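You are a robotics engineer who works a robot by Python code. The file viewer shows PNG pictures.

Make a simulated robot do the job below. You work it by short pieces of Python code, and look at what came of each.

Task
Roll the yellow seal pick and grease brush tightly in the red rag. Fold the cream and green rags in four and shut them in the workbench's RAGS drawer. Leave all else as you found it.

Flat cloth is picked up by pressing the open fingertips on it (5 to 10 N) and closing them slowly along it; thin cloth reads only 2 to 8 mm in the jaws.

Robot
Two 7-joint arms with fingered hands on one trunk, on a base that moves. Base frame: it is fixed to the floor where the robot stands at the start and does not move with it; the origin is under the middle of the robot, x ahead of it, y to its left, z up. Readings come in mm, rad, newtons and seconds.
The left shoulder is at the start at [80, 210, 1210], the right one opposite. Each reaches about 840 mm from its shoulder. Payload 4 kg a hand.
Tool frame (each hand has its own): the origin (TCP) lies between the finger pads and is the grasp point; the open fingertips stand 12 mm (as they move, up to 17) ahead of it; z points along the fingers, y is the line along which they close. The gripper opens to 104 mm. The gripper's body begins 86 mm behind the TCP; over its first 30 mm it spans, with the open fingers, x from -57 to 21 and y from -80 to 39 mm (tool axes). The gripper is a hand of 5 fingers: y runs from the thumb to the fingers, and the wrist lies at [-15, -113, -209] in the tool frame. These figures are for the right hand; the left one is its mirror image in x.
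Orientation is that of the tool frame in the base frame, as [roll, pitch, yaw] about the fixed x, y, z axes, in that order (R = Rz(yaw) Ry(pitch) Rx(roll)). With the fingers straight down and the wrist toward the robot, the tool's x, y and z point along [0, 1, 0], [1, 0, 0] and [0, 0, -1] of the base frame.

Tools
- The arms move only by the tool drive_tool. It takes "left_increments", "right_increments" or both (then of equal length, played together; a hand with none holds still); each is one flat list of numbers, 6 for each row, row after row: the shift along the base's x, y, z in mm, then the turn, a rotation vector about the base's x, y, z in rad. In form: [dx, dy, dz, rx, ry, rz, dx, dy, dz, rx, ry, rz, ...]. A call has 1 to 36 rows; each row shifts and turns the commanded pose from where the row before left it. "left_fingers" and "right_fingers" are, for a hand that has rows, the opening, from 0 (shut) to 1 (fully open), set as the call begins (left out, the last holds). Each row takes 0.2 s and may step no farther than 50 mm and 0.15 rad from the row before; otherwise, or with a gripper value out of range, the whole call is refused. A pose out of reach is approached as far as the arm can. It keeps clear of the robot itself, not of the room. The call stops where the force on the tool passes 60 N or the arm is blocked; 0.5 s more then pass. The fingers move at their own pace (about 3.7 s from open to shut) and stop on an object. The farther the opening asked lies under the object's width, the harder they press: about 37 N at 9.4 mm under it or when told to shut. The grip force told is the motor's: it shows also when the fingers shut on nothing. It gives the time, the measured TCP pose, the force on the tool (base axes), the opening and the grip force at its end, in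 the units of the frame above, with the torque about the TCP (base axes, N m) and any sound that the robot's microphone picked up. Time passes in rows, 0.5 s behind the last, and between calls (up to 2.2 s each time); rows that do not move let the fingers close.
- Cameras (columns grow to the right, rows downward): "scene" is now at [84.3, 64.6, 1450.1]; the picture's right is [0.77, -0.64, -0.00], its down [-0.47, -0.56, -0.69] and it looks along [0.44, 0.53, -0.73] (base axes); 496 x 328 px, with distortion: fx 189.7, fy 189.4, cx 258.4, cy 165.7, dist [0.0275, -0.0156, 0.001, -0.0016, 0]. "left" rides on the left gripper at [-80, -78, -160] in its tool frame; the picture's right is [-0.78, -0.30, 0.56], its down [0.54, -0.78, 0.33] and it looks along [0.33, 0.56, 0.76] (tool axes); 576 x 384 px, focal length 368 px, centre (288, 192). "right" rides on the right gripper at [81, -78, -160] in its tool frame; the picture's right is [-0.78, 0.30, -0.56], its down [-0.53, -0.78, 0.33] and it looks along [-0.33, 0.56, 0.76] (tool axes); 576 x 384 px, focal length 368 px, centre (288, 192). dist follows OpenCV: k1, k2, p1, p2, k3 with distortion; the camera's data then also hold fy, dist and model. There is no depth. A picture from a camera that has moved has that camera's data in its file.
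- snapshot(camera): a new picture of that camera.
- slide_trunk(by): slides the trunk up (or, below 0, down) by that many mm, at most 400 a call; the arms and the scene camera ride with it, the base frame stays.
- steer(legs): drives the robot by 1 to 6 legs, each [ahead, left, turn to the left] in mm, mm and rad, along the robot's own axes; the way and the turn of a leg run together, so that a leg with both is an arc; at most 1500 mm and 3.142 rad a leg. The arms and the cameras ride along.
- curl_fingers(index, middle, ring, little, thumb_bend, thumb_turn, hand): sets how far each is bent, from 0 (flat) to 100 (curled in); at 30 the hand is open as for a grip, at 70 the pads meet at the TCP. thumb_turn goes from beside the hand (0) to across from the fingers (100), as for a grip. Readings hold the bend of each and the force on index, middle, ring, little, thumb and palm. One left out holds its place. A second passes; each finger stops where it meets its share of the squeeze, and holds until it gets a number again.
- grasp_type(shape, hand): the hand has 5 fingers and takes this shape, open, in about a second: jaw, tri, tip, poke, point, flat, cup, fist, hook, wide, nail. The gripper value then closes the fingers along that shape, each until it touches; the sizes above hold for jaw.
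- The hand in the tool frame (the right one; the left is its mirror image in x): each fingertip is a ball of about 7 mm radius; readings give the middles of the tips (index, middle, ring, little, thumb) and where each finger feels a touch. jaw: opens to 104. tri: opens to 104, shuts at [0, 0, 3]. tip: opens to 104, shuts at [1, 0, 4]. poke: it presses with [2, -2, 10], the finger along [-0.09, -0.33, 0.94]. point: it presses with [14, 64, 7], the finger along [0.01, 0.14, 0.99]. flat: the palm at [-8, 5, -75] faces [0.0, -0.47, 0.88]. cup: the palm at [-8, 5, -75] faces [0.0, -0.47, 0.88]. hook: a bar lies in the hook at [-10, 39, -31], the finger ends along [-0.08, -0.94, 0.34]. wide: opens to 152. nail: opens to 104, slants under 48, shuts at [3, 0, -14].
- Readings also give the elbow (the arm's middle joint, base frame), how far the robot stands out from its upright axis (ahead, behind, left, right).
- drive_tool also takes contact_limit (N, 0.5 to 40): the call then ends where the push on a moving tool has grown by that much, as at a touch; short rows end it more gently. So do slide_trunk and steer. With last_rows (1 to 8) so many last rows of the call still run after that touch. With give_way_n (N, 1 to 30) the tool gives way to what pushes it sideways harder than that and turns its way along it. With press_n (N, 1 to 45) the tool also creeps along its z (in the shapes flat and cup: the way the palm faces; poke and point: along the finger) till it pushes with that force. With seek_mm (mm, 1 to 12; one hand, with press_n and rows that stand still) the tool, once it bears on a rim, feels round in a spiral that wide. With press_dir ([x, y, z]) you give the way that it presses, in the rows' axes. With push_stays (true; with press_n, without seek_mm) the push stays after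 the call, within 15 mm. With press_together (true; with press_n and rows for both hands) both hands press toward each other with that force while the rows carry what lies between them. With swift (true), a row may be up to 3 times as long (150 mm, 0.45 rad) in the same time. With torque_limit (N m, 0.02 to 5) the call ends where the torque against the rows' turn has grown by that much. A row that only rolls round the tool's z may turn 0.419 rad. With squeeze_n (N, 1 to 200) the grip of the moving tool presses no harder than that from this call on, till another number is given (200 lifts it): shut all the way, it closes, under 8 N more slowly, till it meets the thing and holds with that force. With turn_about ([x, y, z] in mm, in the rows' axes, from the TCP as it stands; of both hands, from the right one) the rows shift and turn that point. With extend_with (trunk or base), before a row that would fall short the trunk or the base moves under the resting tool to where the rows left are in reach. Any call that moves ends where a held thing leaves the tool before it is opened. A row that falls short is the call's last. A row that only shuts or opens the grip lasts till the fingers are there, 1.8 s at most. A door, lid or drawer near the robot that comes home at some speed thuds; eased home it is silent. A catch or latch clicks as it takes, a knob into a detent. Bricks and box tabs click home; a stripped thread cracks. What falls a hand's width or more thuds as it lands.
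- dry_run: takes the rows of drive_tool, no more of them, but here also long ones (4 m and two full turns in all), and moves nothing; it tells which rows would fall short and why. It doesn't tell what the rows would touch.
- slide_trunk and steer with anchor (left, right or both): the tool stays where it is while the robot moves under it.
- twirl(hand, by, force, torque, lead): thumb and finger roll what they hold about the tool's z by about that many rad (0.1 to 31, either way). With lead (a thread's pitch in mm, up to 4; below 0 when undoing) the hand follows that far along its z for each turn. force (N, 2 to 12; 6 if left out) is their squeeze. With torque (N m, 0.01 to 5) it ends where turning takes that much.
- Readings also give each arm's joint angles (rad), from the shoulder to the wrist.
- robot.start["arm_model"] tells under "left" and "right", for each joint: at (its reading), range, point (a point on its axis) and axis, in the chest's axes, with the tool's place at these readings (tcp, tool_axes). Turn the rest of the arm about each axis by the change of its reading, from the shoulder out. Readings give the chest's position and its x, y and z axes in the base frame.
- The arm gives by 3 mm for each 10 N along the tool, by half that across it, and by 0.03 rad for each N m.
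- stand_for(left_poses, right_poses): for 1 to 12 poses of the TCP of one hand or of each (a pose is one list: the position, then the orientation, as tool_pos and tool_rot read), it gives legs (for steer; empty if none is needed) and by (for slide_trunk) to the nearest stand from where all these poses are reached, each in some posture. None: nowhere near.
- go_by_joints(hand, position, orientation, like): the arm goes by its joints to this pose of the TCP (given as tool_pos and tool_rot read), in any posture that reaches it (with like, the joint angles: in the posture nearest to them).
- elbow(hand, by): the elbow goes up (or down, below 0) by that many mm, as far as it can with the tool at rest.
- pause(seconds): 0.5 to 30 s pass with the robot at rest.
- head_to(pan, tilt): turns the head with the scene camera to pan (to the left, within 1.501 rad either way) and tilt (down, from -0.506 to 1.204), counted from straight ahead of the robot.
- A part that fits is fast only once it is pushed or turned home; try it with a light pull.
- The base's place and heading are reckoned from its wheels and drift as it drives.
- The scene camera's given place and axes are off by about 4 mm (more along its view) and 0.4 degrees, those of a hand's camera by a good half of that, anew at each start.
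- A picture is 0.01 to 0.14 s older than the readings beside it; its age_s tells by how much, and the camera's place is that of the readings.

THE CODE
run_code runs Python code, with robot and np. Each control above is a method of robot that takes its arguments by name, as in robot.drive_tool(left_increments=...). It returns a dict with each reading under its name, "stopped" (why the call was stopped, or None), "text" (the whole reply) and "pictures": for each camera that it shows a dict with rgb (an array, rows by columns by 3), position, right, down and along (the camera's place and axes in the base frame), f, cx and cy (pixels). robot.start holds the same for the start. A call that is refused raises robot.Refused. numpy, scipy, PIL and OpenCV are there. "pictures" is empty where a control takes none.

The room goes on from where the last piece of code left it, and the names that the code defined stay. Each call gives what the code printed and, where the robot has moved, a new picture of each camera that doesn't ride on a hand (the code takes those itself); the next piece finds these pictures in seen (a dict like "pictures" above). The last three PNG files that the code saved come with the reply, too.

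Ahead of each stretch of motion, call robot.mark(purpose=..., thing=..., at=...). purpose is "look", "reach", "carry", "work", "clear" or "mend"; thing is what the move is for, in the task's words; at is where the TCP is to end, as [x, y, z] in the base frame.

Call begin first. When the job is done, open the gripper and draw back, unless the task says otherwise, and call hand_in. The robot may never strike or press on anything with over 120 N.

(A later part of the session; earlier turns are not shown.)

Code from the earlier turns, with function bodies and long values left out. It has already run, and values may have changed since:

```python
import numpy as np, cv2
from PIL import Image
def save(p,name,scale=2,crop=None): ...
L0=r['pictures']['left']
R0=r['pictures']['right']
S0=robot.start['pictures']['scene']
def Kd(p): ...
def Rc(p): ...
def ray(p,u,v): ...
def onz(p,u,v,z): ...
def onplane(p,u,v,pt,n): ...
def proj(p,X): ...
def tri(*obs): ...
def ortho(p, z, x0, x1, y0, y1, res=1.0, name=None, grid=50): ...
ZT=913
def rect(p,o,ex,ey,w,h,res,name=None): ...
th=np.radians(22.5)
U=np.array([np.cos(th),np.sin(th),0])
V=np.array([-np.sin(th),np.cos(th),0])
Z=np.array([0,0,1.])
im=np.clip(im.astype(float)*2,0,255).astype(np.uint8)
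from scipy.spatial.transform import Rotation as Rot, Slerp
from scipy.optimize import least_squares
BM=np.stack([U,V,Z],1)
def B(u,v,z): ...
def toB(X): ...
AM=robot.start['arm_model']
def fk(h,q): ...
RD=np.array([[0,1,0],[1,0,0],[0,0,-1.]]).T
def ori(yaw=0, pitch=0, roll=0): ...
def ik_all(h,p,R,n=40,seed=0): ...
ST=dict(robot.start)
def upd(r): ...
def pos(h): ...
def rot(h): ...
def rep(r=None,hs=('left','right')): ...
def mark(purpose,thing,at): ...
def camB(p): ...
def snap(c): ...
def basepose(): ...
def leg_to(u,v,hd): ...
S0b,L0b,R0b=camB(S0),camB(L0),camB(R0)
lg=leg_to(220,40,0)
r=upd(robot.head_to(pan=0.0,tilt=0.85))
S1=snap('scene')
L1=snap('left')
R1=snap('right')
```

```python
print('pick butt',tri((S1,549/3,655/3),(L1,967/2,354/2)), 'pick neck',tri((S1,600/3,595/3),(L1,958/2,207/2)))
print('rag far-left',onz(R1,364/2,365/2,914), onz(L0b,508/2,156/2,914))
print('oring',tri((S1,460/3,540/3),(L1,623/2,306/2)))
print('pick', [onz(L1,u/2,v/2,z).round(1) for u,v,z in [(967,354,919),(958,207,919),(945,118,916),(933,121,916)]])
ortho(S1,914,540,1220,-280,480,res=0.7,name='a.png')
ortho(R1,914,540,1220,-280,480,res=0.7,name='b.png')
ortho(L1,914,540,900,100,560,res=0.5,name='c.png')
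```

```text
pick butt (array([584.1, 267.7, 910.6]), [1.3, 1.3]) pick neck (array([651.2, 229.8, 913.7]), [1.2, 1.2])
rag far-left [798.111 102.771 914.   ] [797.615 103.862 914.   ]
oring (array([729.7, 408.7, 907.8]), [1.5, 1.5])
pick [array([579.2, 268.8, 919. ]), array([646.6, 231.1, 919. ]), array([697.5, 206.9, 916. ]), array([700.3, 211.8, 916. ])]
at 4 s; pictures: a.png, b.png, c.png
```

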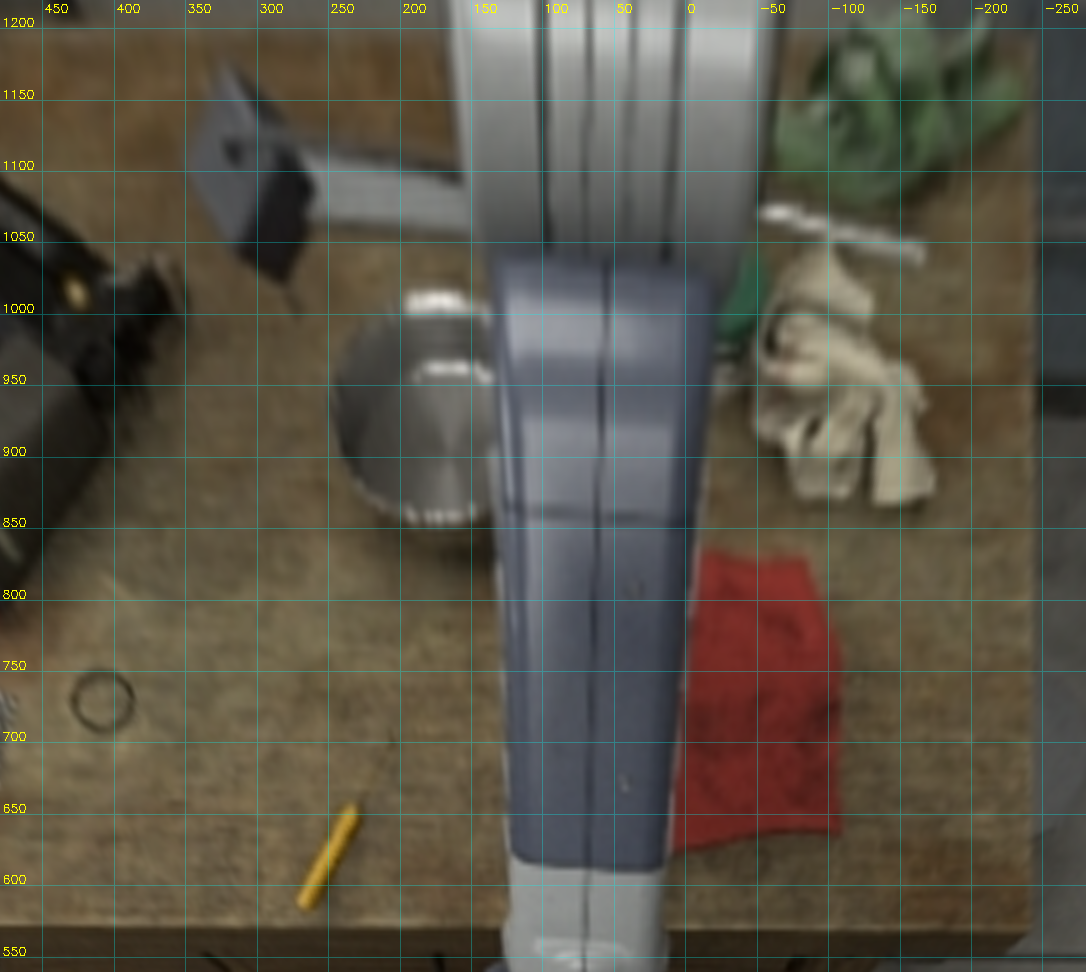

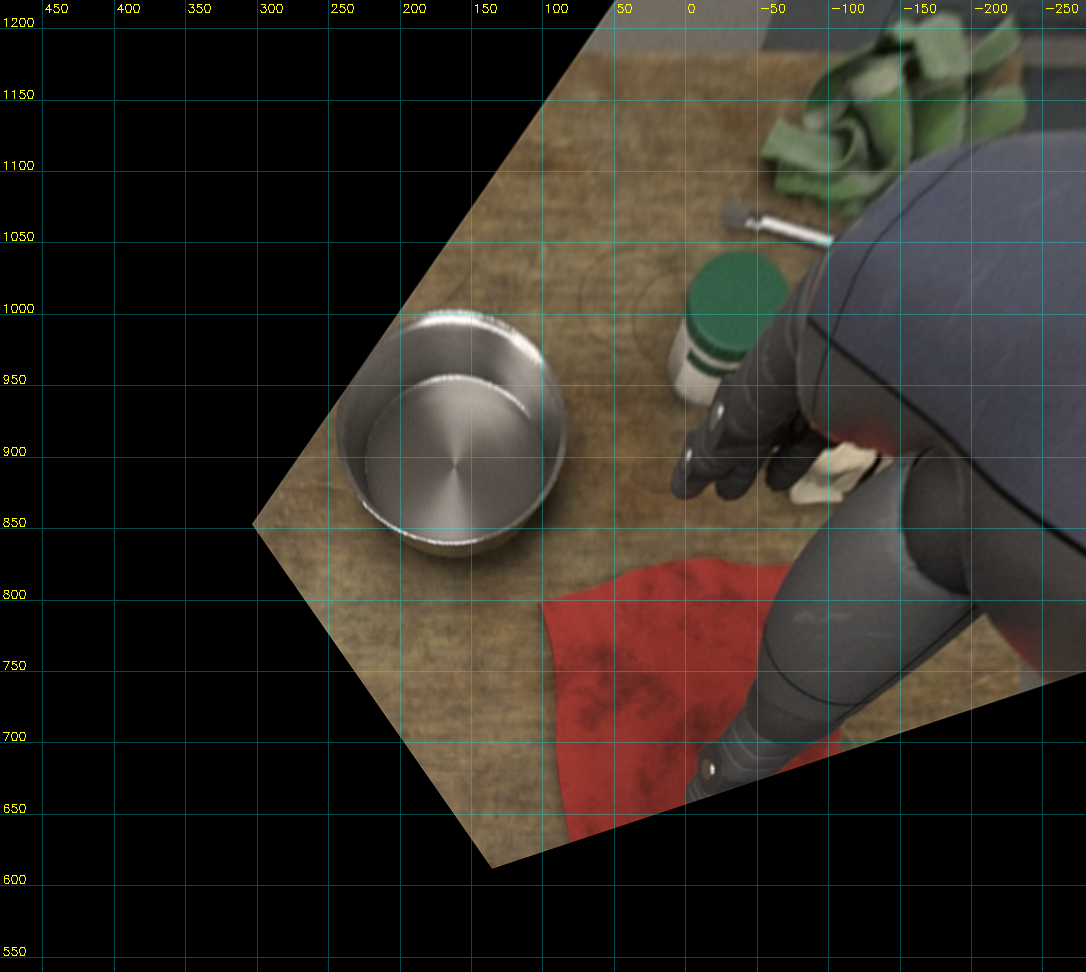

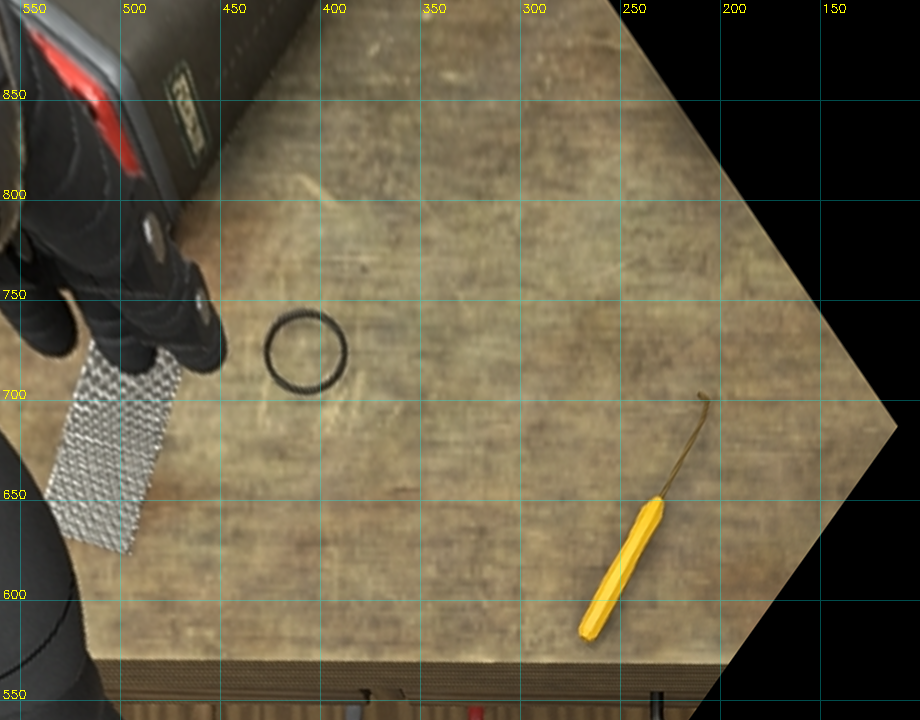

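```python
def chest(base=None):
    if base is None:
        return toB(ST['chest position']), BM.T@np.array(ST['chest axes']).T
    return np.array([base[0]+4,base[1]+2,base[2]]), Rot.from_euler('z',base[3] if len(base)>3 else 0,degrees=True).as_matrix()
def ik(h,p,R,q0,base=None,w=0.02):
    c,C=chest(base); pc=C.T@(np.array(p,float)-c); Rcx=C.T@R; lim=np.array(AM[h]['range']); q0=np.clip(q0,lim[:,0]+1e-3,lim[:,1]-1e-3)
    def f(q):
        a,b,_=fk(h,q); return np.r_[(a-pc)/50,2*Rot.from_matrix(b@Rcx.T).as_rotvec(),w*(q-q0),0.02*((q-lim.mean(1))/(lim[:,1]-lim[:,0])*2)**7]
    s=least_squares(f,q0,bounds=(lim[:,0],lim[:,1]))
    a,b,pts=fk(h,s.x)
    return s.x, dict(err=round(float(np.linalg.norm(a-pc)),1),rerr=round(float(np.linalg.norm(s.fun[3:6])/2),3),marg=round(float(np.min(np.minimum(s.x-lim[:,0],lim[:,1]-s.x))),2),elb=(C@pts[3]+c).round(),wr=(C@pts[5]+c).round())
QN=np.array([1.1,1.0,-1.3,1.8,1.2,-1.5,-0.6])
for base in [(290,40,1210),(290,40,1290)]:
  print(base)
  for h,p,R in [('left',(620,247,975),ori(-118)),('left',(620,247,914),ori(-118)),('left',(680,50,914),ori(-83)),('left',(760,95,914),ori(-83)),('left',(700,100,940),ori(-83,28)),('left',(720,-150,940),ori(-83,28)),
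     ('right',(1052,-105,914),ori(-13)),('right',(1052,-105,980),ori(-13)),('right',(705,35,914),ori(97)),('right',(640,85,914),ori(97)),('right',(1100,-120,930),ori(0,20))]:
    q,i=ik(h,p,R,QN,base); print(h,p,q.round(2),i)
print(robot.stand_for(right_poses=[list(B(1052,-105,914))+list(Rot.from_matrix(BM@ori(-13)).as_euler('xyz'))]))
```

```text
(290, 40, 1210)
left (620, 247, 975) [ 1.18  1.15 -1.35  1.85  1.87 -1.77 -1.32] {'err': 0.0, 'rerr': 0.0, 'marg': 0.24, 'elb': array([ 458.,  509., 1086.]), 'wr': array([ 687.,  340., 1184.])}
left (620, 247, 914) [ 1.23  1.02 -1.48  1.81  1.71 -1.72 -1.43] {'err': 0.0, 'rerr': 0.0, 'marg': 0.29, 'elb': array([ 440.,  497., 1053.]), 'wr': array([ 687.,  340., 1123.])}
left (680, 50, 914) [ 0.67  0.87 -1.36  1.84  1.2  -1.32 -0.46] {'err': 0.0, 'rerr': 0.0, 'marg': 0.68, 'elb': array([ 538.,  405., 1013.]), 'wr': array([ 681.,  165., 1123.])}
left (760, 95, 914) [ 0.64  0.97 -1.24  1.55  1.36 -1.34 -0.72] {'err': 0.0, 'rerr': 0.0, 'marg': 0.67, 'elb': array([ 556.,  411., 1036.]), 'wr': array([ 761.,  210., 1123.])}
left (700, 100, 940) [ 1.07  0.58 -1.25  1.76  1.58 -1.33 -1.06] {'err': 0.0, 'rerr': 0.0, 'marg': 0.68, 'elb': array([432., 400., 957.]), 'wr': array([ 691.,  299., 1071.])}
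left (720, -150, 940) [ 0.19  0.81 -1.19  1.47  1.31 -0.75 -0.6 ] {'err': 0.0, 'rerr': 0.0, 'marg': 1.09, 'elb': array([576., 308., 998.]), 'wr': array([ 711.,   49., 1071.])}
right (1052, -105, 914) [ 0.08  1.36 -1.3   0.43  0.83 -0.96  0.71] {'err': 0.0, 'rerr': 0.0, 'marg': 0.4, 'elb': array([ 662., -212., 1141.]), 'wr': array([ 938.,  -94., 1123.])}
right (1052, -105, 980) [ 0.1   1.45 -1.26  0.5   0.85 -1.09  0.69] {'err': 0.0, 'rerr': 0.0, 'marg': 0.47, 'elb': array([ 666., -220., 1169.]), 'wr': array([ 938.,  -94., 1189.])}
right (705, 35, 914) [ 0.54  0.96 -1.28  1.62  1.4  -1.37 -0.77] {'err': 0.0, 'rerr': 0.0, 'marg': 0.64, 'elb': array([ 570., -311., 1032.]), 'wr': array([ 734.,  -76., 1123.])}
right (640, 85, 914) [ 0.46  0.9  -1.36  1.8   1.25 -1.32 -0.52] {'err': 0.0, 'rerr': 0.0, 'marg': 0.69, 'elb': array([ 571., -291., 1020.]), 'wr': array([ 669.,  -26., 1123.])}
right (1100, -120, 930) [ 0.2   1.21 -1.11  0.57  0.52 -0.59  0.58] {'err': 0.0, 'rerr': 0.0, 'marg': 0.54, 'elb': array([ 641., -243., 1097.]), 'wr': array([ 922., -135., 1088.])}
(290, 40, 1290)
left (620, 247, 975) [ 1.24  0.98 -1.52  1.79  1.66 -1.7  -1.47] {'err': 0.0, 'rerr': 0.0, 'marg': 0.3, 'elb': array([ 434.,  492., 1124.]), 'wr': array([ 687.,  340., 1184.])}
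left (620, 247, 914) [ 1.28  0.88 -1.63  1.69  1.52 -1.64 -1.6 ] {'err': 0.0, 'rerr': 0.0, 'marg': 0.37, 'elb': array([ 420.,  477., 1100.]), 'wr': array([ 687.,  340., 1123.])}
left (680, 50, 914) [ 0.75  0.7  -1.49  1.72  1.07 -1.2  -0.63] {'err': 0.0, 'rerr': 0.0, 'marg': 0.81, 'elb': array([ 499.,  395., 1060.]), 'wr': array([ 681.,  165., 1123.])}
left (760, 95, 914) [ 0.66  0.83 -1.33  1.44  1.28 -1.21 -0.87] {'err': 0.0, 'rerr': 0.0, 'marg': 0.79, 'elb': array([ 531.,  400., 1084.]), 'wr': array([ 761.,  209., 1123.])}
left (700, 100, 940) [ 1.16  0.44 -1.35  1.6   1.52 -1.31 -1.31] {'err': 0.0, 'rerr': 0.0, 'marg': 0.69, 'elb': array([ 404.,  372., 1018.]), 'wr': array([ 691.,  299., 1071.])}
left (720, -150, 940) [ 0.18  0.67 -1.21  1.31  1.41 -0.65 -0.89] {'err': 0.0, 'rerr': 0.0, 'marg': 1.25, 'elb': array([ 548.,  301., 1052.]), 'wr': array([ 711.,   49., 1071.])}
right (1052, -105, 914) [-0.05  1.27 -1.39  0.16  0.95 -0.75  0.66] {'err': 0.1, 'rerr': 0.001, 'marg': 0.13, 'elb': array([ 658., -176., 1198.]), 'wr': array([ 938.,  -94., 1123.])}
right (1052, -105, 980) [ 0.06  1.34 -1.31  0.4   0.83 -0.93  0.71] {'err': 0.0, 'rerr': 0.0, 'marg': 0.37, 'elb': array([ 661., -208., 1216.]), 'wr': array([ 938.,  -94., 1189.])}
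right (705, 35, 914) [ 0.58  0.81 -1.38  1.51  1.3  -1.26 -0.93] {'err': 0.0, 'rerr': 0.0, 'marg': 0.75, 'elb': array([ 541., -303., 1080.]), 'wr': array([ 734.,  -76., 1123.])}
right (640, 85, 914) [ 0.53  0.73 -1.48  1.68  1.13 -1.21 -0.69] {'err': 0.0, 'rerr': 0.0, 'marg': 0.8, 'elb': array([ 533., -287., 1064.]), 'wr': array([ 669.,  -26., 1123.])}
right (1100, -120, 930) [ 0.09  1.16 -1.19  0.31  0.55 -0.35  0.62] {'err': 0.0, 'rerr': 0.001, 'marg': 0.27, 'elb': array([ 641., -213., 1163.]), 'wr': array([ 922., -135., 1088.])}
{'stopped': None, 'text': 'legs: [[75.0, 0.0, 0.0], [0.0, 0.0, 0.524]]\nby: 0.0', 'legs': [[75.0, 0.0, 0.0], [0.0, 0.0, 0.524]], 'by': 0.0, 'pictures': {}}
at 4 s; pictures: scene
```

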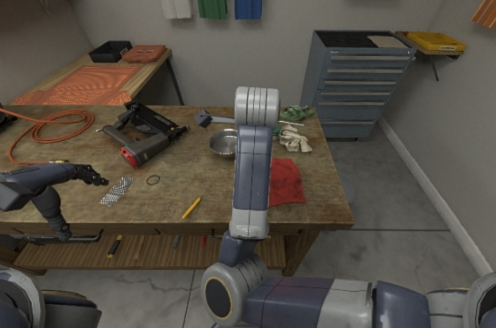

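```python
def jpath(h,q1):
    c,C=chest(); q0=np.array(ST[h+'_joint angles'])
    for s in np.linspace(0,1,9):
        a,b,pts=fk(h,q0+(q1-q0)*s); print('  ',(C@a+c).round(),'z',(C@b)[:,2].round(2),'elb',(C@pts[3]+c).round())
qL,i=ik('left',(542,258,1030),ori(-118),QN); print(qL,i); jpath('left',qL)
qR,i=ik('right',(850,-120,1040),ori(-13),np.array([0.4,1.1,-1.2,1.2,0.8,-1.3,0.6])); print(qR,i); jpath('right',qR)
```

```text
[ 1.175  1.298 -1.236  1.85   2.048 -1.816 -1.249] {'err': 0.0, 'rerr': 0.0, 'marg': 0.19, 'elb': array([ 391.,  522., 1122.]), 'wr': array([ 609.,  351., 1239.])}
   [ 514.  382. 1107.] z [-0.  0. -1.] elb [ 265.  518. 1076.]
   [ 456.  339. 1005.] z [-0.29 -0.35 -0.89] elb [ 193.  447. 1006.]
   [439. 245. 973.] z [-0.36 -0.64 -0.68] elb [176. 353. 954.]
   [ 467.  161. 1007.] z [-0.32 -0.8  -0.51] elb [217. 273. 920.]
   [ 504.  116. 1073.] z [-0.23 -0.85 -0.48] elb [298. 238. 909.]
   [ 528.  102. 1127.] z [-0.1  -0.81 -0.58] elb [387. 263. 923.]
   [ 542.  111. 1136.] z [ 0.05 -0.65 -0.76] elb [446. 340. 965.]
   [ 555.  156. 1095.] z [ 0.12 -0.36 -0.93] elb [ 449.  440. 1033.]
   [ 542.  258. 1030.] z [ 0.  0. -1.] elb [ 391.  522. 1122.]
[ 0.453  1.348 -1.121  1.332  0.701 -1.549  0.892] {'err': 0.0, 'rerr': 0.0, 'marg': 0.46, 'elb': array([ 548., -314., 1135.]), 'wr': array([ 736., -109., 1249.])}
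   [ 707.   55. 1067.] z [-0. -0. -1.] elb [ 387.   76. 1062.]
   [ 755.   63. 1137.] z [ 0.19  0.11 -0.97] elb [ 439.   53. 1067.]
   [ 787.   67. 1196.] z [ 0.34  0.18 -0.92] elb [ 486.   19. 1074.]
   [ 808.   68. 1233.] z [ 0.43  0.2  -0.88] elb [ 526.  -25. 1081.]
   [ 824.   64. 1241.] z [ 0.45  0.19 -0.87] elb [ 555.  -78. 1090.]
   [ 840.   49. 1221.] z [ 0.42  0.15 -0.89] elb [ 573. -136. 1100.]
   [ 854.   15. 1175.] z [ 0.33  0.09 -0.94] elb [ 577. -196. 1110.]
   [ 860.  -41. 1111.] z [ 0.19  0.03 -0.98] elb [ 569. -257. 1122.]
   [ 850. -120. 1040.] z [-0.  0. -1.] elb [ 548. -314. 1135.]
at 4 s; pictures: none, as the robot has not moved
```

```python
def eul(R): return [float(a) for a in Rot.from_matrix(BM@R).as_euler('xyz')]
def gbj(h,p,R,like=None):
    kw=dict(hand=h,position=[float(a) for a in B(*p)],orientation=eul(R))
    if like is not None: kw['like']=[float(a) for a in like]
    return upd(robot.go_by_joints(**kw))
mark('reach','grease brush',(850,-120,1040))
r=gbj('right',(850,-120,1040),ori(-13),qR); rep(r,['right'])
mark('reach','yellow seal pick',(542,258,1030))
r=gbj('left',(542,258,1030),ori(-118),qL); rep(r,['left'])
lg=leg_to(292,35,0); print(lg)
mark('reach','yellow seal pick',(620,251,1030))
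r=upd(robot.steer(legs=[lg])); rep(r); print(basepose(),r['stands out'])
S2=snap('scene');L2=snap('left');R2=snap('right')
save(S2,'s.png',3);save(L2,'l.png',2);save(R2,'r.png',2)
```

```text
right p [ 850.  -120.5 1040.1] z [ 0.  0. -1.] y [ 0.97 -0.22  0.  ] F [2.  0.7 0.5] w 103.6 gf 0.1 ff [0.0, 0.1, 0.0, 0.0, 0.0, 0.0] elb [ 546. -310. 1123.] q [ 0.44  1.31 -1.06  1.35  0.65 -1.58  0.86]
Traceback (most recent call last):
  File "code10", line 10, in <module>
    r=gbj('left',(542,258,1030),ori(-118),qL); rep(r,['left'])
  File "code10", line 6, in gbj
    return upd(robot.go_by_joints(**kw))
               ~~~~~~~~~~~~~~~~~~^^^^^^
Refused: it found no way there; nothing moved
at 8 s; pictures: scene
```

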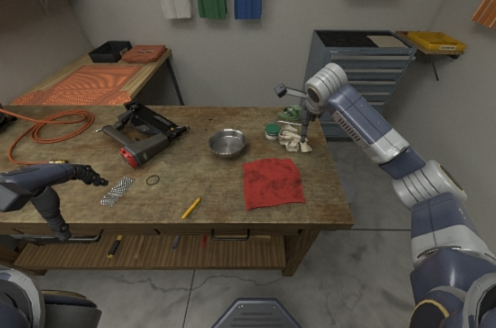

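```python
S2=snap('scene')
def rows_from(p0,R0,wps,step=30,astep=0.1):
    # wps: list of (p,R[,n]) in the bench frame -> list of poses
    out=[];p0=np.array(p0,float)
    for w in wps:
        p=np.array(w[0],float) if w[0] is not None else p0; R=w[1] if w[1] is not None else R0
        rv=Rot.from_matrix(R@R0.T).as_rotvec()
        n=w[2] if len(w)>2 else max(1,int(np.ceil(max(np.linalg.norm(p-p0)/step,np.linalg.norm(rv)/astep))))
        for k in range(1,n+1): out.append((p0+(p-p0)*k/n,Rot.from_rotvec(rv*k/n).as_matrix()@R0))
        p0,R0=p,R
    return out
def incs(p0,R0,poses):
    o=[]
    for p,R in poses:
        o+=list(BM@(p-p0))+list(BM@Rot.from_matrix(R@R0.T).as_rotvec()); p0,R0=p,R
    return [float(a) for a in o]
def dry(h,wps):
    ps=rows_from(pos(h),rot(h),wps,step=50,astep=0.15)
    print(len(ps),robot.dry_run(**{h+'_increments':incs(pos(h),rot(h),ps)})['text'])
dry('left',[((542,258,1000),ori(-118)),((542,258,914),None),((600,55,960),ori(-83)),((680,95,914),None)])
print('base front',[onz(S2,255,298,z).round() for z in (100,200,300)])
```

```text
24 left hand would fall short: row 13, 14, 18, 19, 20, 21, 22, 23, 24 (row 13: joint 1, 2 at its end (1 is at the shoulder); short by 4.0 mm and 0.052 rad; another posture of the arm reaches the last pose; with extend_with the robot looks for a place from which the rows are in reach)
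left fingertips at the last pose, as now bent (base frame): [[615.0, 294.0, 912.0], [631.0, 301.0, 911.0], [646.0, 309.0, 915.0], [657.0, 319.0, 934.0], [563.0, 399.0, 913.0]]
base front [array([480.,  59., 100.]), array([469.,  58., 200.]), array([458.,  57., 300.])]
at 8 s; pictures: scene
```

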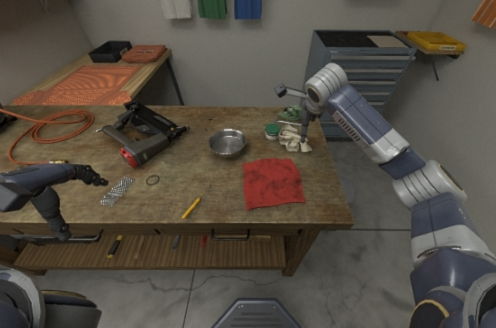

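```python
done=False
for p,yaw in [((542,258,1000),-118),((542,258,980),-118),((545,270,990),-100),((560,300,1000),-80),((560,320,1020),-50)]:
    for q0 in [QN,np.array([1.3,0.8,-1.6,1.9,1.5,-1.7,-1.3])]:
        q,i=ik('left',p,ori(yaw),q0)
        try:
            mark('reach','yellow seal pick',p)
            r=gbj('left',p,ori(yaw),q); done=True; print('ok',p,yaw,q); break
        except robot.Refused as e: print(p,yaw,q.round(2),e)
    if done: break
if done: rep(r)
```

```text
(542, 258, 1000) -118 [ 1.2   1.23 -1.3   1.86  1.96 -1.8  -1.3 ] it found no way there; nothing moved
(542, 258, 1000) -118 [ 1.21  1.27 -1.34  1.86  1.99 -1.75 -1.32] it found no way there; nothing moved
(542, 258, 980) -118 [ 1.22  1.18 -1.34  1.85  1.9  -1.78 -1.34] it found no way there; nothing moved
(542, 258, 980) -118 [ 1.23  1.22 -1.38  1.85  1.93 -1.74 -1.35] it found no way there; nothing moved
(545, 270, 990) -100 [ 1.34  1.12 -1.27  1.92  1.84 -1.74 -1.11] it found no way there; nothing moved
(545, 270, 990) -100 [ 1.35  1.17 -1.31  1.92  1.88 -1.69 -1.13] it found no way there; nothing moved
(560, 300, 1000) -80 [ 1.45  1.07 -1.19  1.94  1.76 -1.7  -0.91] it found no way there; nothing moved
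(560, 300, 1000) -80 [ 1.47  1.12 -1.24  1.94  1.79 -1.66 -0.92] it found no way there; nothing moved
(560, 320, 1020) -50 [ 1.57  0.99 -1.08  2.1   1.58 -1.68 -0.47] it found no way there; nothing moved
(560, 320, 1020) -50 [ 1.59  1.02 -1.11  2.1   1.59 -1.65 -0.47] it found no way there; nothing moved
at 8 s; pictures: scene
```

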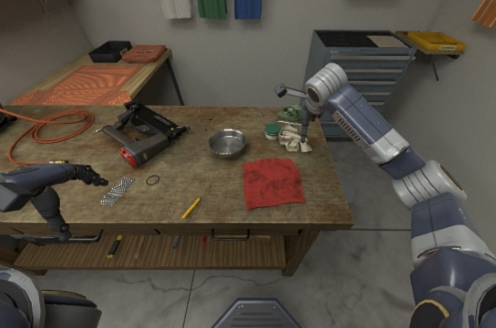

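```python
def jdev(h,q0,q1):
    c,C=chest(); P=np.array([C@fk(h,q0+(q1-q0)*s)[0]+c for s in np.linspace(0,1,21)])
    a,b=P[0],P[-1]; d=b-a; t=np.clip((P-a)@d/(d@d+1e-9),0,1)
    return np.linalg.norm(P-(a+t[:,None]*d),axis=1).max().round(), (min(a[2],b[2])-P[:,2].min()).round(), P[:,2].min().round()
q0=np.array(ST['left_joint angles']); print(q0)
for p,yaw in [((542,258,1000),-118),((542,258,980),-118),((545,270,990),-100),((560,300,1000),-80),((560,320,1020),-50),((560,260,1000),-20),((620,250,1000),-40),((600,200,1000),-60)]:
    for qq in [QN,np.array([0.5,0.5,-0.6,1.9,1.0,-1.7,-0.5]),np.array([0.0,0.2,0.0,1.9,1.0,-1.7,-0.5]),np.array([-0.8,0.2,0.8,1.9,1.0,-1.7,-0.5])]:
        q,i=ik('left',p,ori(yaw),qq); print(p,yaw,q.round(2),i['marg'],i['elb'],jdev('left',q0,q))
```

```text
[-1.492 -1.161  2.501  2.299  1.525 -1.944  0.368]
(542, 258, 1000) -118 [ 1.2   1.23 -1.3   1.86  1.96 -1.8  -1.3 ] 0.21 [ 381.  518. 1104.] (np.float64(200.0), np.float64(32.0), np.float64(968.0))
(542, 258, 1000) -118 [ 1.15  1.1  -1.18  1.86  1.87 -1.93 -1.25] 0.08 [ 388.  497. 1066.] (np.float64(173.0), np.float64(38.0), np.float64(962.0))
(542, 258, 1000) -118 [ 1.12  1.04 -1.12  1.86  1.83 -1.99 -1.24] 0.02 [ 391.  486. 1051.] (np.float64(163.0), np.float64(41.0), np.float64(959.0))
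(542, 258, 1000) -118 [-1.87 -1.15  1.87  1.9   1.93 -1.8  -1.32] 0.0 [ 359.  514. 1083.] (np.float64(6.0), np.float64(0.0), np.float64(998.0))
(542, 258, 980) -118 [ 1.22  1.18 -1.34  1.85  1.9  -1.78 -1.34] 0.22 [ 376.  514. 1092.] (np.float64(208.0), np.float64(17.0), np.float64(963.0))
(542, 258, 980) -118 [ 1.17  1.04 -1.22  1.85  1.81 -1.92 -1.3 ] 0.09 [ 380.  492. 1053.] (np.float64(178.0), np.float64(23.0), np.float64(957.0))
(542, 258, 980) -118 [-1.87 -1.15  1.8   1.88  1.9  -1.76 -1.36] 0.0 [ 359.  515. 1084.] (np.float64(7.0), np.float64(0.0), np.float64(979.0))
(542, 258, 980) -118 [-1.87 -1.15  1.8   1.88  1.9  -1.76 -1.36] 0.0 [ 359.  515. 1084.] (np.float64(7.0), np.float64(0.0), np.float64(979.0))
(545, 270, 990) -100 [ 1.34  1.12 -1.27  1.92  1.84 -1.74 -1.11] 0.27 [ 341.  514. 1074.] (np.float64(194.0), np.float64(25.0), np.float64(965.0))
(545, 270, 990) -100 [ 1.27  0.96 -1.12  1.92  1.74 -1.9  -1.08] 0.1 [ 353.  485. 1032.] (np.float64(161.0), np.float64(34.0), np.float64(956.0))
(545, 270, 990) -100 [ 1.22  0.9  -1.05  1.92  1.69 -1.97 -1.07] 0.03 [ 359.  470. 1016.] (np.float64(150.0), np.float64(37.0), np.float64(953.0))
(545, 270, 990) -100 [-1.83 -1.05  1.93  1.92  1.8  -1.81 -1.1 ] 0.04 [ 346.  503. 1056.] (np.float64(7.0), np.float64(0.0), np.float64(990.0))
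(560, 300, 1000) -80 [ 1.45  1.07 -1.19  1.94  1.76 -1.7  -0.91] 0.3 [ 312.  510. 1061.] (np.float64(187.0), np.float64(36.0), np.float64(964.0))
(560, 300, 1000) -80 [ 1.34  0.9  -1.    1.94  1.63 -1.9  -0.89] 0.11 [ 333.  476. 1016.] (np.float64(154.0), np.float64(47.0), np.float64(953.0))
(560, 300, 1000) -80 [ 1.28  0.84 -0.91  1.94  1.58 -1.98 -0.88] 0.03 [ 344.  460. 1000.] (np.float64(153.0), np.float64(50.0), np.float64(950.0))
(560, 300, 1000) -80 [ 1.26  0.81 -0.87  1.94  1.56 -2.01 -0.88] 0.0 [348. 453. 995.] (np.float64(155.0), np.float64(52.0), np.float64(948.0))
(560, 320, 1020) -50 [ 1.57  0.99 -1.08  2.1   1.58 -1.68 -0.47] 0.29 [ 280.  496. 1039.] (np.float64(165.0), np.float64(55.0), np.float64(965.0))
(560, 320, 1020) -50 [ 1.42  0.82 -0.86  2.1   1.45 -1.89 -0.48] 0.12 [314. 459. 995.] (np.float64(157.0), np.float64(66.0), np.float64(954.0))
(560, 320, 1020) -50 [ 1.33  0.75 -0.75  2.1   1.39 -1.98 -0.5 ] 0.03 [331. 441. 981.] (np.float64(163.0), np.float64(70.0), np.float64(950.0))
(560, 320, 1020) -50 [ 1.3   0.73 -0.71  2.1   1.37 -2.01 -0.5 ] 0.0 [336. 435. 977.] (np.float64(165.0), np.float64(72.0), np.float64(948.0))
(560, 260, 1000) -20 [ 1.47  0.85 -1.24  2.42  1.02 -1.67  0.27] 0.14 [ 302.  471. 1007.] (np.float64(141.0), np.float64(49.0), np.float64(951.0))
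(560, 260, 1000) -20 [ 1.25  0.57 -0.96  2.42  0.86 -1.92  0.08] 0.09 [330. 400. 952.] (np.float64(159.0), np.float64(66.0), np.float64(934.0))
(560, 260, 1000) -20 [ 1.1   0.48 -0.78  2.42  0.78 -2.01 -0.01] 0.0 [342. 368. 937.] (np.float64(167.0), np.float64(73.0), np.float64(927.0))
(560, 260, 1000) -20 [ 1.1   0.48 -0.78  2.42  0.78 -2.01 -0.01] 0.0 [342. 368. 937.] (np.float64(167.0), np.float64(73.0), np.float64(927.0))
(620, 250, 1000) -40 [ 1.27  0.96 -1.17  2.11  1.23 -1.53 -0.09] 0.45 [ 352.  485. 1032.] (np.float64(157.0), np.float64(48.0), np.float64(952.0))
(620, 250, 1000) -40 [ 1.    0.67 -0.79  2.11  1.01 -1.85 -0.24] 0.16 [380. 405. 966.] (np.float64(186.0), np.float64(70.0), np.float64(930.0))
(620, 250, 1000) -40 [ 0.78  0.57 -0.52  2.11  0.89 -1.98 -0.34] 0.03 [395. 360. 948.] (np.float64(196.0), np.float64(81.0), np.float64(919.0))
(620, 250, 1000) -40 [ 0.72  0.55 -0.44  2.11  0.85 -2.01 -0.37] 0.0 [399. 349. 945.] (np.float64(198.0), np.float64(84.0), np.float64(916.0))
(600, 200, 1000) -60 [ 1.16  1.   -1.2   2.09  1.39 -1.52 -0.28] 0.47 [ 381.  484. 1042.] (np.float64(157.0), np.float64(41.0), np.float64(959.0))
(600, 200, 1000) -60 [ 0.93  0.72 -0.86  2.09  1.19 -1.83 -0.37] 0.17 [397. 409. 976.] (np.float64(168.0), np.float64(62.0), np.float64(938.0))
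(600, 200, 1000) -60 [ 0.77  0.62 -0.65  2.09  1.08 -1.96 -0.43] 0.05 [406. 370. 957.] (np.float64(179.0), np.float64(71.0), np.float64(929.0))
(600, 200, 1000) -60 [ 0.69  0.59 -0.55  2.1   1.04 -2.01 -0.46] 0.0 [409. 355. 952.] (np.float64(182.0), np.float64(74.0), np.float64(926.0))
at 8 s; pictures: none, as the robot has not moved
```

```python
done=False
cands=[((542,258,1000),-118,np.array([0.5,0.5,-0.6,1.9,1.0,-1.7,-0.5])),((545,240,990),-100,np.array([0.8,0.8,-1.0,1.9,1.3,-1.7,-0.7])),((545,200,990),-80,np.array([0.8,0.8,-1.0,1.9,1.3,-1.7,-0.7])),((600,200,1000),-60,QN),((540,200,985),-60,QN),((520,180,985),-40,QN)]
for p,yaw,qq in cands:
    q,i=ik('left',p,ori(yaw),qq)
    try:
        mark('reach','yellow seal pick',p)
        r=gbj('left',p,ori(yaw),q); done=True; print('ok',p,yaw,q); break
    except robot.Refused as e: print(p,yaw,q.round(2),jdev('left',q0,q),e)
if done: rep(r)
```

```text
(542, 258, 1000) -118 [ 1.15  1.1  -1.18  1.86  1.87 -1.93 -1.25] (np.float64(173.0), np.float64(38.0), np.float64(962.0)) it found no way there; nothing moved
(545, 240, 990) -100 [ 1.23  1.01 -1.19  1.96  1.75 -1.8  -1.  ] (np.float64(165.0), np.float64(29.0), np.float64(961.0)) it found no way there; nothing moved
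(545, 200, 990) -80 [ 1.2   0.85 -1.15  2.14  1.51 -1.73 -0.6 ] (np.float64(132.0), np.float64(34.0), np.float64(956.0)) it found no way there; nothing moved
(600, 200, 1000) -60 [ 1.16  1.   -1.2   2.09  1.39 -1.52 -0.28] (np.float64(157.0), np.float64(41.0), np.float64(959.0)) it found no way there; nothing moved
(540, 200, 985) -60 [ 1.37  0.9  -1.32  2.3   1.35 -1.55 -0.27] (np.float64(156.0), np.float64(25.0), np.float64(960.0)) it found no way there; nothing moved
(520, 180, 985) -40 [ 1.34  0.8  -1.41  2.51  1.   -1.62  0.2 ] (np.float64(134.0), np.float64(34.0), np.float64(951.0)) it found no way there; nothing moved
at 8 s; pictures: scene
```

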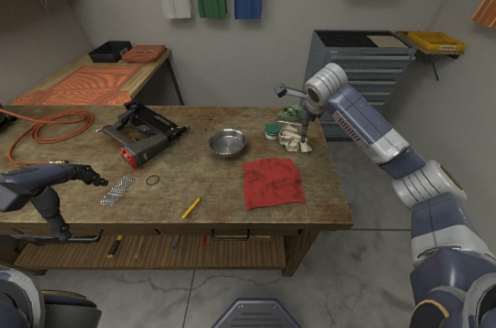

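```python
def resample(ps,p0,R0,n):
    if len(ps)==n: return ps
    P=np.array([p0]+[p for p,_ in ps]); Rs=Rot.from_matrix([R0]+[R for _,R in ps]); t=np.linspace(0,1,len(P)); s=np.linspace(0,1,n+1)[1:]
    Ri=Slerp(t,Rs)(s).as_matrix()
    return [(np.array([np.interp(a,t,P[:,k]) for k in range(3)]),Ri[j]) for j,a in enumerate(s)]
def mv(left=None,right=None,lf=None,rf=None,step=35,astep=0.12,quiet=False,**kw):
    W={h:w for h,w in (('left',left),('right',right)) if w is not None}
    PS={h:rows_from(pos(h),rot(h),w,step,astep) for h,w in W.items()}
    n=max(len(p) for p in PS.values())
    assert n<=36,n
    a={}
    for h in PS: a[h+'_increments']=incs(pos(h),rot(h),resample(PS[h],pos(h),rot(h),n))
    if lf is not None: a['left_fingers']=float(lf)
    if rf is not None: a['right_fingers']=float(rf)
    for k in ('press_dir','turn_about'):
        if k in kw: kw[k]=[float(x) for x in B(*kw[k])]
    r=upd(robot.drive_tool(**a,**kw))
    if not quiet:
        rep(r,list(W))
        for ln in r['text'].split('\n'):
            if not any(ln.startswith(s) for s in('t:','left_','right_','trunk','robot x','stands','chest','head')): print('  >',ln)
    return r
mark('reach','yellow seal pick',(540,290,1060))
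r=mv(left=[((540,290,1060),ori(-60))])
q0=np.array(ST['left_joint angles'])
done=False
for p,yaw,qq in [((542,258,1000),-118,QN)]+cands[:3]:
    q,i=ik('left',p,ori(yaw),qq)
    try:
        mark('reach','yellow seal pick',p)
        r=gbj('left',p,ori(yaw),q); done=True; print('ok',p,yaw,q); break
    except robot.Refused as e: print(p,yaw,q.round(2),jdev('left',q0,q),e)
if done: rep(r)
```

```text
left p [ 541.1  290.2 1059.2] z [-0.  0. -1.] y [ 0.5  -0.87 -0.01] F [-0.   1.5  0.3] w 103.6 gf 0.1 ff [0.1, 0.0, 0.0, 0.0, 0.1, 0.1] elb [ 310.  513. 1065.] q [-1.68 -1.1   2.19  2.14  1.77 -1.74 -0.41]
  > left joints allow a turn about the tool's z of: [0.524, -1.047]
(542, 258, 1000) -118 [ 1.2   1.23 -1.3   1.86  1.96 -1.8  -1.3 ] (np.float64(236.0), np.float64(36.0), np.float64(964.0)) it found no way there; nothing moved
(542, 258, 1000) -118 [ 1.15  1.1  -1.18  1.86  1.87 -1.93 -1.25] (np.float64(213.0), np.float64(41.0), np.float64(959.0)) it found no way there; nothing moved
(545, 240, 990) -100 [ 1.23  1.01 -1.19  1.97  1.75 -1.8  -1.  ] (np.float64(200.0), np.float64(33.0), np.float64(957.0)) it found no way there; nothing moved
(545, 200, 990) -80 [ 1.2   0.85 -1.15  2.15  1.51 -1.73 -0.6 ] (np.float64(164.0), np.float64(38.0), np.float64(952.0)) it found no way there; nothing moved
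at 10 s; pictures: scene
```

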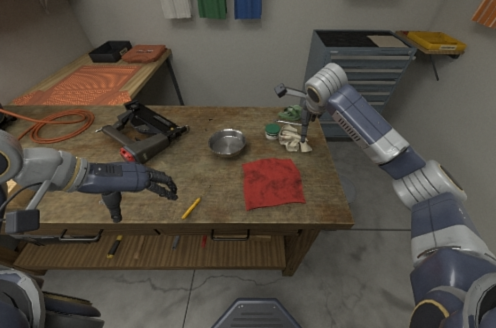

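```python
q0=np.array(ST['left_joint angles']); qE,i=ik('left',(542,258,1010),ori(-118),QN)
c,C=chest()
def poseof(h,q):
    c,C=chest(); a,b,pts=fk(h,q); return C@a+c,C@b,C@pts[3]+c
opts=[]
for q1 in (-0.6,-0.2,0.3,0.8):
  for q2 in (0.12,0.3):
    for ssum in (0.3,0.6):
      for q4 in (1.9,2.1):
        for q5 in (0.6,1.1,1.6):
            qm=np.array([q1,q2,ssum-q1,q4,q5,-1.85,-0.6]); p,R,e=poseof('left',qm)
            d1=jdev('left',q0,qm); d2=jdev('left',qm,qE)
            opts.append((max(d1[0],d2[0])+2*max(d1[1],d2[1])+0.3*np.linalg.norm(p-np.array([540,270,1040])),qm,p,R,e,d1,d2))
opts.sort(key=lambda a:a[0])
for o in opts[:10]: print(round(o[0]),o[1],o[2].round(),o[3][:,2].round(2),o[4].round(),np.array(o[5]),np.array(o[6]))
```

```text
235 [ 0.3   0.12  0.3   1.9   0.6  -1.85 -0.6 ] [588. 291. 852.] [-0.21 -0.27 -0.94] [315. 249. 910.] [133.  22. 831.] [132.   0. 852.]
236 [ 0.8   0.12 -0.5   1.9   0.6  -1.85 -0.6 ] [574. 236. 840.] [-0.31 -0.12 -0.94] [304. 269. 910.] [162.   6. 833.] [ 72.   0. 840.]
248 [ 0.3   0.12  0.    1.9   0.6  -1.85 -0.6 ] [585. 216. 849.] [-0.28 -0.16 -0.94] [313. 254. 910.] [147.  20. 830.] [117.   0. 849.]
250 [ 0.8   0.12 -0.2   1.9   0.6  -1.85 -0.6 ] [577. 310. 846.] [-0.24 -0.22 -0.95] [306. 264. 910.] [158.  16. 830.] [ 94.   0. 846.]
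260 [ 0.8   0.12 -0.5   1.9   1.1  -1.85 -0.6 ] [566. 152. 906.] [-0.26 -0.46 -0.85] [304. 269. 910.] [160.  23. 883.] [ 49.   0. 906.]
260 [-0.2   0.12  0.8   1.9   0.6  -1.85 -0.6 ] [589. 269. 851.] [-0.21 -0.32 -0.92] [316. 231. 910.] [104.  16. 835.] [170.   0. 851.]
267 [ 0.3   0.12  0.3   1.9   1.1  -1.85 -0.6 ] [600. 213. 925.] [-0.07 -0.57 -0.82] [315. 249. 910.] [147.  39. 886.] [122.   0. 925.]
267 [ 0.8   0.12 -0.2   1.9   1.1  -1.85 -0.6 ] [591. 229. 914.] [-0.09 -0.53 -0.84] [306. 264. 910.] [161.  32. 883.] [ 73.   0. 914.]
268 [-0.2   0.12  0.5   1.9   0.6  -1.85 -0.6 ] [586. 194. 853.] [-0.28 -0.22 -0.93] [314. 236. 910.] [126.  21. 832.] [164.   0. 853.]
271 [ 0.3   0.12  0.3   2.1   0.6  -1.85 -0.6 ] [593. 296. 903.] [-0.05 -0.16 -0.99] [315. 249. 910.] [142.  42. 861.] [129.   0. 903.]
at 10 s; pictures: none, as the robot has not moved
```

```python
from scipy.optimize import minimize
def pathP(h,qa,qb,n=9): return np.array([poseof(h,qa+(qb-qa)*s)[0] for s in np.linspace(0,1,n)])
def cost(qm):
    A=pathP('left',q0,qm);Bp=pathP('left',qm,qE);P=np.vstack([A,Bp])
    L=np.linalg.norm(np.diff(P,axis=0),axis=1).sum()
    def sag(A): return max(0,min(A[0,2],A[-1,2])-A[:,2].min()-30)
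    return L+10*np.maximum(0,1000-P[:,2]).sum()+10*sag(A)+10*sag(Bp)
best=None
for q1 in (-0.8,0,0.6):
    s=minimize(cost,np.array([q1,0.1,0.5-q1,2.1,1.5,-1.7,-0.7]),bounds=[(-1.7,1.7),(0.08,0.5),(-2.4,2.4),(1,2.45),(-2.7,2.7),(-1.9,0),(-2.5,2.5)],method='L-BFGS-B',options=dict(maxiter=40))
    qm=s.x; p,R,e=poseof('left',qm); print(round(s.fun),qm,p.round(),R[:,2].round(2),e.round(),np.array(jdev('left',q0,qm)),np.array(jdev('left',qm,qE)))
    if best is None or s.fun<best[0]: best=(s.fun,qm)
qm=best[1]
print(pathP('left',q0,qm).round());print(pathP('left',qm,qE).round())
```

```text
524 [-1.207  0.08   2.4    1.944  1.77  -1.9    0.25 ] [ 540.  283. 1064.] [ 0.17 -0.98  0.02] [299. 208. 912.] [  11.    8. 1052.] [ 224.    0. 1010.]
553 [ 0.583  0.12   1.259  2.45   2.31  -1.9    0.059] [ 450.  258. 1185.] [ 0.64 -0.68 -0.36] [333. 250. 911.] [  87.   30. 1030.] [  83.    0. 1010.]
527 [-1.112  0.08   2.4    2.287  1.544 -1.9    0.223] [ 536.  277. 1071.] [ 0.36 -0.85 -0.37] [302. 209. 912.] [  20.   12. 1048.] [ 210.    0. 1010.]
[[ 540.  288. 1060.]
 [ 537.  287. 1056.]
 [ 535.  285. 1054.]
 [ 534.  284. 1052.]
 [ 533.  283. 1052.]
 [ 534.  282. 1054.]
 [ 535.  282. 1056.]
 [ 537.  282. 1059.]
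 [ 540.  283. 1064.]]
[[ 540.  283. 1064.]
 [ 559.  233. 1093.]
 [ 574.  196. 1144.]
 [ 578.  169. 1195.]
 [ 575.  146. 1226.]
 [ 574.  130. 1220.]
 [ 579.  135. 1174.]
 [ 578.  178. 1097.]
 [ 542.  258. 1010.]]
at 10 s; pictures: none, as the robot has not moved
```

```python
ok=False
for qm in [np.array([0.583,0.15,1.1,2.3,2.2,-1.85,0.0]),np.array([0.583,0.12,1.259,2.45,2.31,-1.9,0.059]),np.array([0.0,0.2,1.4,2.25,1.9,-1.85,0.0]),np.array([-1.112,0.1,2.4,2.25,1.544,-1.85,0.223])]:
    p,R,e=poseof('left',qm); print(p.round(),np.array(jdev('left',q0,qm)),np.array(jdev('left',qm,qE)))
    try:
        mark('reach','yellow seal pick',p)
        r=gbj('left',p,R,qm); ok=True; rep(r,['left']); break
    except robot.Refused as e: print(e)
if ok:
    try:
        mark('reach','yellow seal pick',(542,258,1010))
        r=gbj('left',(542,258,1010),ori(-118),qE); rep(r,['left'])
    except robot.Refused as e: print(e)
```

```text
[ 465.  293. 1187.] [  88.   39. 1022.] [ 101.    0. 1010.]
it found no way there; nothing moved
[ 450.  258. 1185.] [  87.   30. 1030.] [  83.    0. 1010.]
it found no way there; nothing moved
[ 521.  284. 1161.] [  72.   41. 1020.] [ 119.    0. 1010.]
it found no way there; nothing moved
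[ 546.  287. 1074.] [  14.   10. 1050.] [ 218.    0. 1010.]
left p [ 546.   286.5 1074. ] z [ 0.41 -0.86 -0.31] y [0.91 0.35 0.22] F [-0.6  0.3  3.4] w 103.6 gf 0.0 ff [0.0, 0.1, 0.1, 0.0, 0.0, 0.0] elb [  62.  378. 1071.] q [-0.56 -1.07  1.19  2.26  2.3  -0.75 -0.17]
it found no way there; nothing moved
at 13 s; pictures: scene
```

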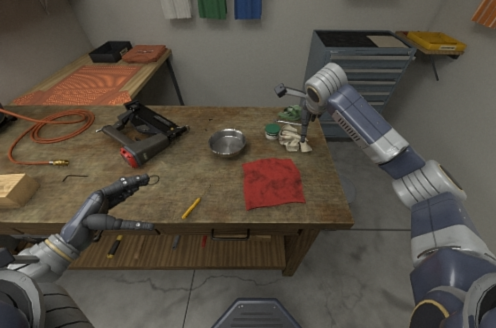

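```python
q0=np.array(ST['left_joint angles'])
def jinfo(h,qa,qb):
    c,C=chest(); S=np.linspace(0,1,15); F=[fk(h,qa+(qb-qa)*s) for s in S]
    P=np.array([C@f[0]+c for f in F]); E=np.array([f[2][3] for f in F])
    dev=np.linalg.norm(P-(P[0]+S[:,None]*(P[-1]-P[0])),axis=1).max()
    over=P[P[:,0]>490]
    return np.array([dev,min(P[0,2],P[-1,2])-P[:,2].min(),over[:,2].min(),np.abs(E[:,1]).min()]).round()
res=[]
for p in [(560,250,1010),(620,200,1010),(680,150,1010),(700,250,1020),(600,100,1010),(760,200,1040)]:
  for yaw in (-30,-60,-90):
    for pit in (0,30,60):
      for qq in [QN,np.array([0.5,0.5,-0.6,1.9,1.6,-1.2,-0.5])]:
        q,i=ik('left',p,ori(yaw,pit),qq)
        if i['err']<1 and q[1]>0.3 and i['marg']>0.15: res.append((jinfo('left',q0,q),p,yaw,pit,q,i['elb']))
res.sort(key=lambda a:a[0][0]+3*max(0,a[0][1]-30)+3*max(0,210-a[0][3]))
for a in res[:14]: print(*a)
dry('left',[((700,200,1020),ori(-60,30)),((700,100,1000),ori(-70,0))])
dry('left',[((560,250,1000),ori(-30,70)),((760,200,1000),ori(-30,60)),((700,100,1000),ori(-70,0))])
```

```text
[  66.    0. 1010.  196.] (680, 150, 1010) -90 60 [ 0.651  0.559 -0.498  1.245  1.983 -1.715 -1.378] [406. 344. 946.]
[  59.   30. 1010.  191.] (760, 200, 1040) -60 60 [ 0.695  0.482 -0.369  1.433  1.8   -1.327 -1.278] [386. 333. 935.]
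[  68.   14. 1026.  186.] (760, 200, 1040) -60 60 [ 0.955  0.567 -0.774  1.433  1.995 -1.18  -1.33 ] [372. 379. 949.]
[  93.    0. 1010.  194.] (680, 150, 1010) -90 60 [ 0.833  0.64  -0.832  1.245  2.16  -1.601 -1.441] [399. 383. 961.]
[ 102.    9. 1031.  197.] (760, 200, 1040) -60 30 [ 0.755  0.767 -0.598  1.549  1.436 -1.41  -0.819] [432. 391. 982.]
[  98.   19. 1021.  195.] (760, 200, 1040) -30 30 [ 0.687  0.515 -0.567  1.942  0.796 -1.243 -0.315] [393. 342. 940.]
[  54.    8. 1012.  179.] (700, 250, 1020) -60 60 [ 0.881  0.368 -0.333  1.507  1.814 -1.543 -1.288] [349. 323. 923.]
[ 118.    0. 1010.  199.] (680, 150, 1010) -90 30 [ 0.714  0.766 -0.701  1.469  1.698 -1.671 -1.102] [437. 387. 983.]
[ 106.   37. 1003.  202.] (760, 200, 1040) -90 60 [ 0.624  0.938 -0.651  0.781  2.212 -1.745 -1.517] [ 479.  394. 1020.]
[  89.    0. 1010.  189.] (680, 150, 1010) -60 30 [ 0.798  0.448 -0.629  1.902  1.266 -1.455 -0.75 ] [369. 340. 932.]
[ 116.    3. 1017.  196.] (700, 250, 1020) -90 60 [ 0.875  0.836 -0.784  0.948  2.26  -1.823 -1.501] [423. 421. 998.]
[ 111.    0. 1010.  194.] (600, 100, 1010) -90 30 [ 0.773  0.536 -0.765  1.84   1.586 -1.653 -0.925] [388. 357. 945.]
[ 135.   24. 1016.  202.] (760, 200, 1040) -90 30 [ 0.612  1.056 -0.641  1.018  1.787 -1.735 -1.268] [ 498.  404. 1048.]
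[  79.    0. 1010.  183.] (620, 200, 1010) -90 60 [ 0.939  0.465 -0.612  1.4    2.032 -1.852 -1.312] [358. 353. 934.]
14 every row is in reach
left fingertips at the last pose, as now bent (base frame): [[643.0, 314.0, 997.0], [656.0, 325.0, 996.0], [669.0, 335.0, 1000.0], [678.0, 348.0, 1019.0], [568.0, 404.0, 998.0]]
23 every row is in reach
left fingertips at the last pose, as now bent (base frame): [[643.0, 315.0, 997.0], [657.0, 325.0, 996.0], [670.0, 336.0, 1000.0], [679.0, 348.0, 1019.0], [569.0, 405.0, 998.0]]
at 13 s; pictures: scene
```

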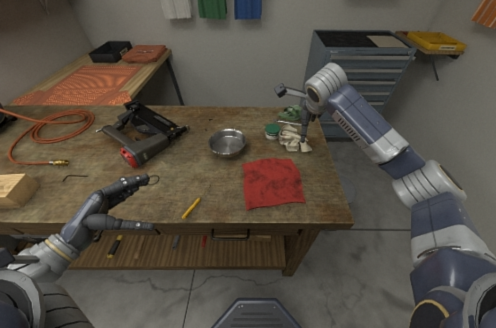

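```python
for wp in [((660,230,1020),ori(-70,25)),((690,220,1020),ori(-70,25)),((700,200,1020),ori(-60,30))]:
    dry('left',[wp,((700,100,1000),ori(-70,0))])
```

```text
14 every row is in reach
left fingertips at the last pose, as now bent (base frame): [[643.0, 314.0, 997.0], [656.0, 325.0, 996.0], [669.0, 335.0, 1000.0], [678.0, 348.0, 1019.0], [568.0, 404.0, 998.0]]
14 every row is in reach
left fingertips at the last pose, as now bent (base frame): [[643.0, 314.0, 997.0], [656.0, 324.0, 996.0], [670.0, 335.0, 1000.0], [679.0, 347.0, 1019.0], [569.0, 404.0, 998.0]]
14 every row is in reach
left fingertips at the last pose, as now bent (base frame): [[643.0, 314.0, 997.0], [656.0, 325.0, 996.0], [669.0, 335.0, 1000.0], [678.0, 348.0, 1019.0], [568.0, 404.0, 998.0]]
at 13 s; pictures: scene
```

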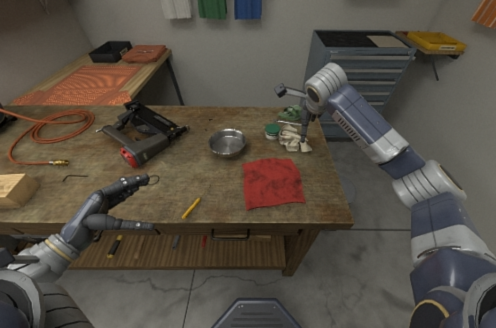

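```python
mark('reach','yellow seal pick',(660,230,1020))
r=mv(left=[((660,230,1020),ori(-70,25))],step=50,astep=0.15)
```

```text
left p [ 659.7  229.9 1019.5] z [ 0.15 -0.39 -0.91] y [ 0.31 -0.85  0.42] F [-1.9  1.5  2.3] w 103.6 gf 0.0 ff [0.0, 0.0, 0.1, 0.0, 0.0, 0.0] elb [ 340.  502. 1051.] q [-1.81 -1.03  1.87  1.76  1.92 -1.25 -0.95]
  > left joints allow a turn about the tool's z of: [0.175, -1.396]
at 16 s; pictures: scene
```

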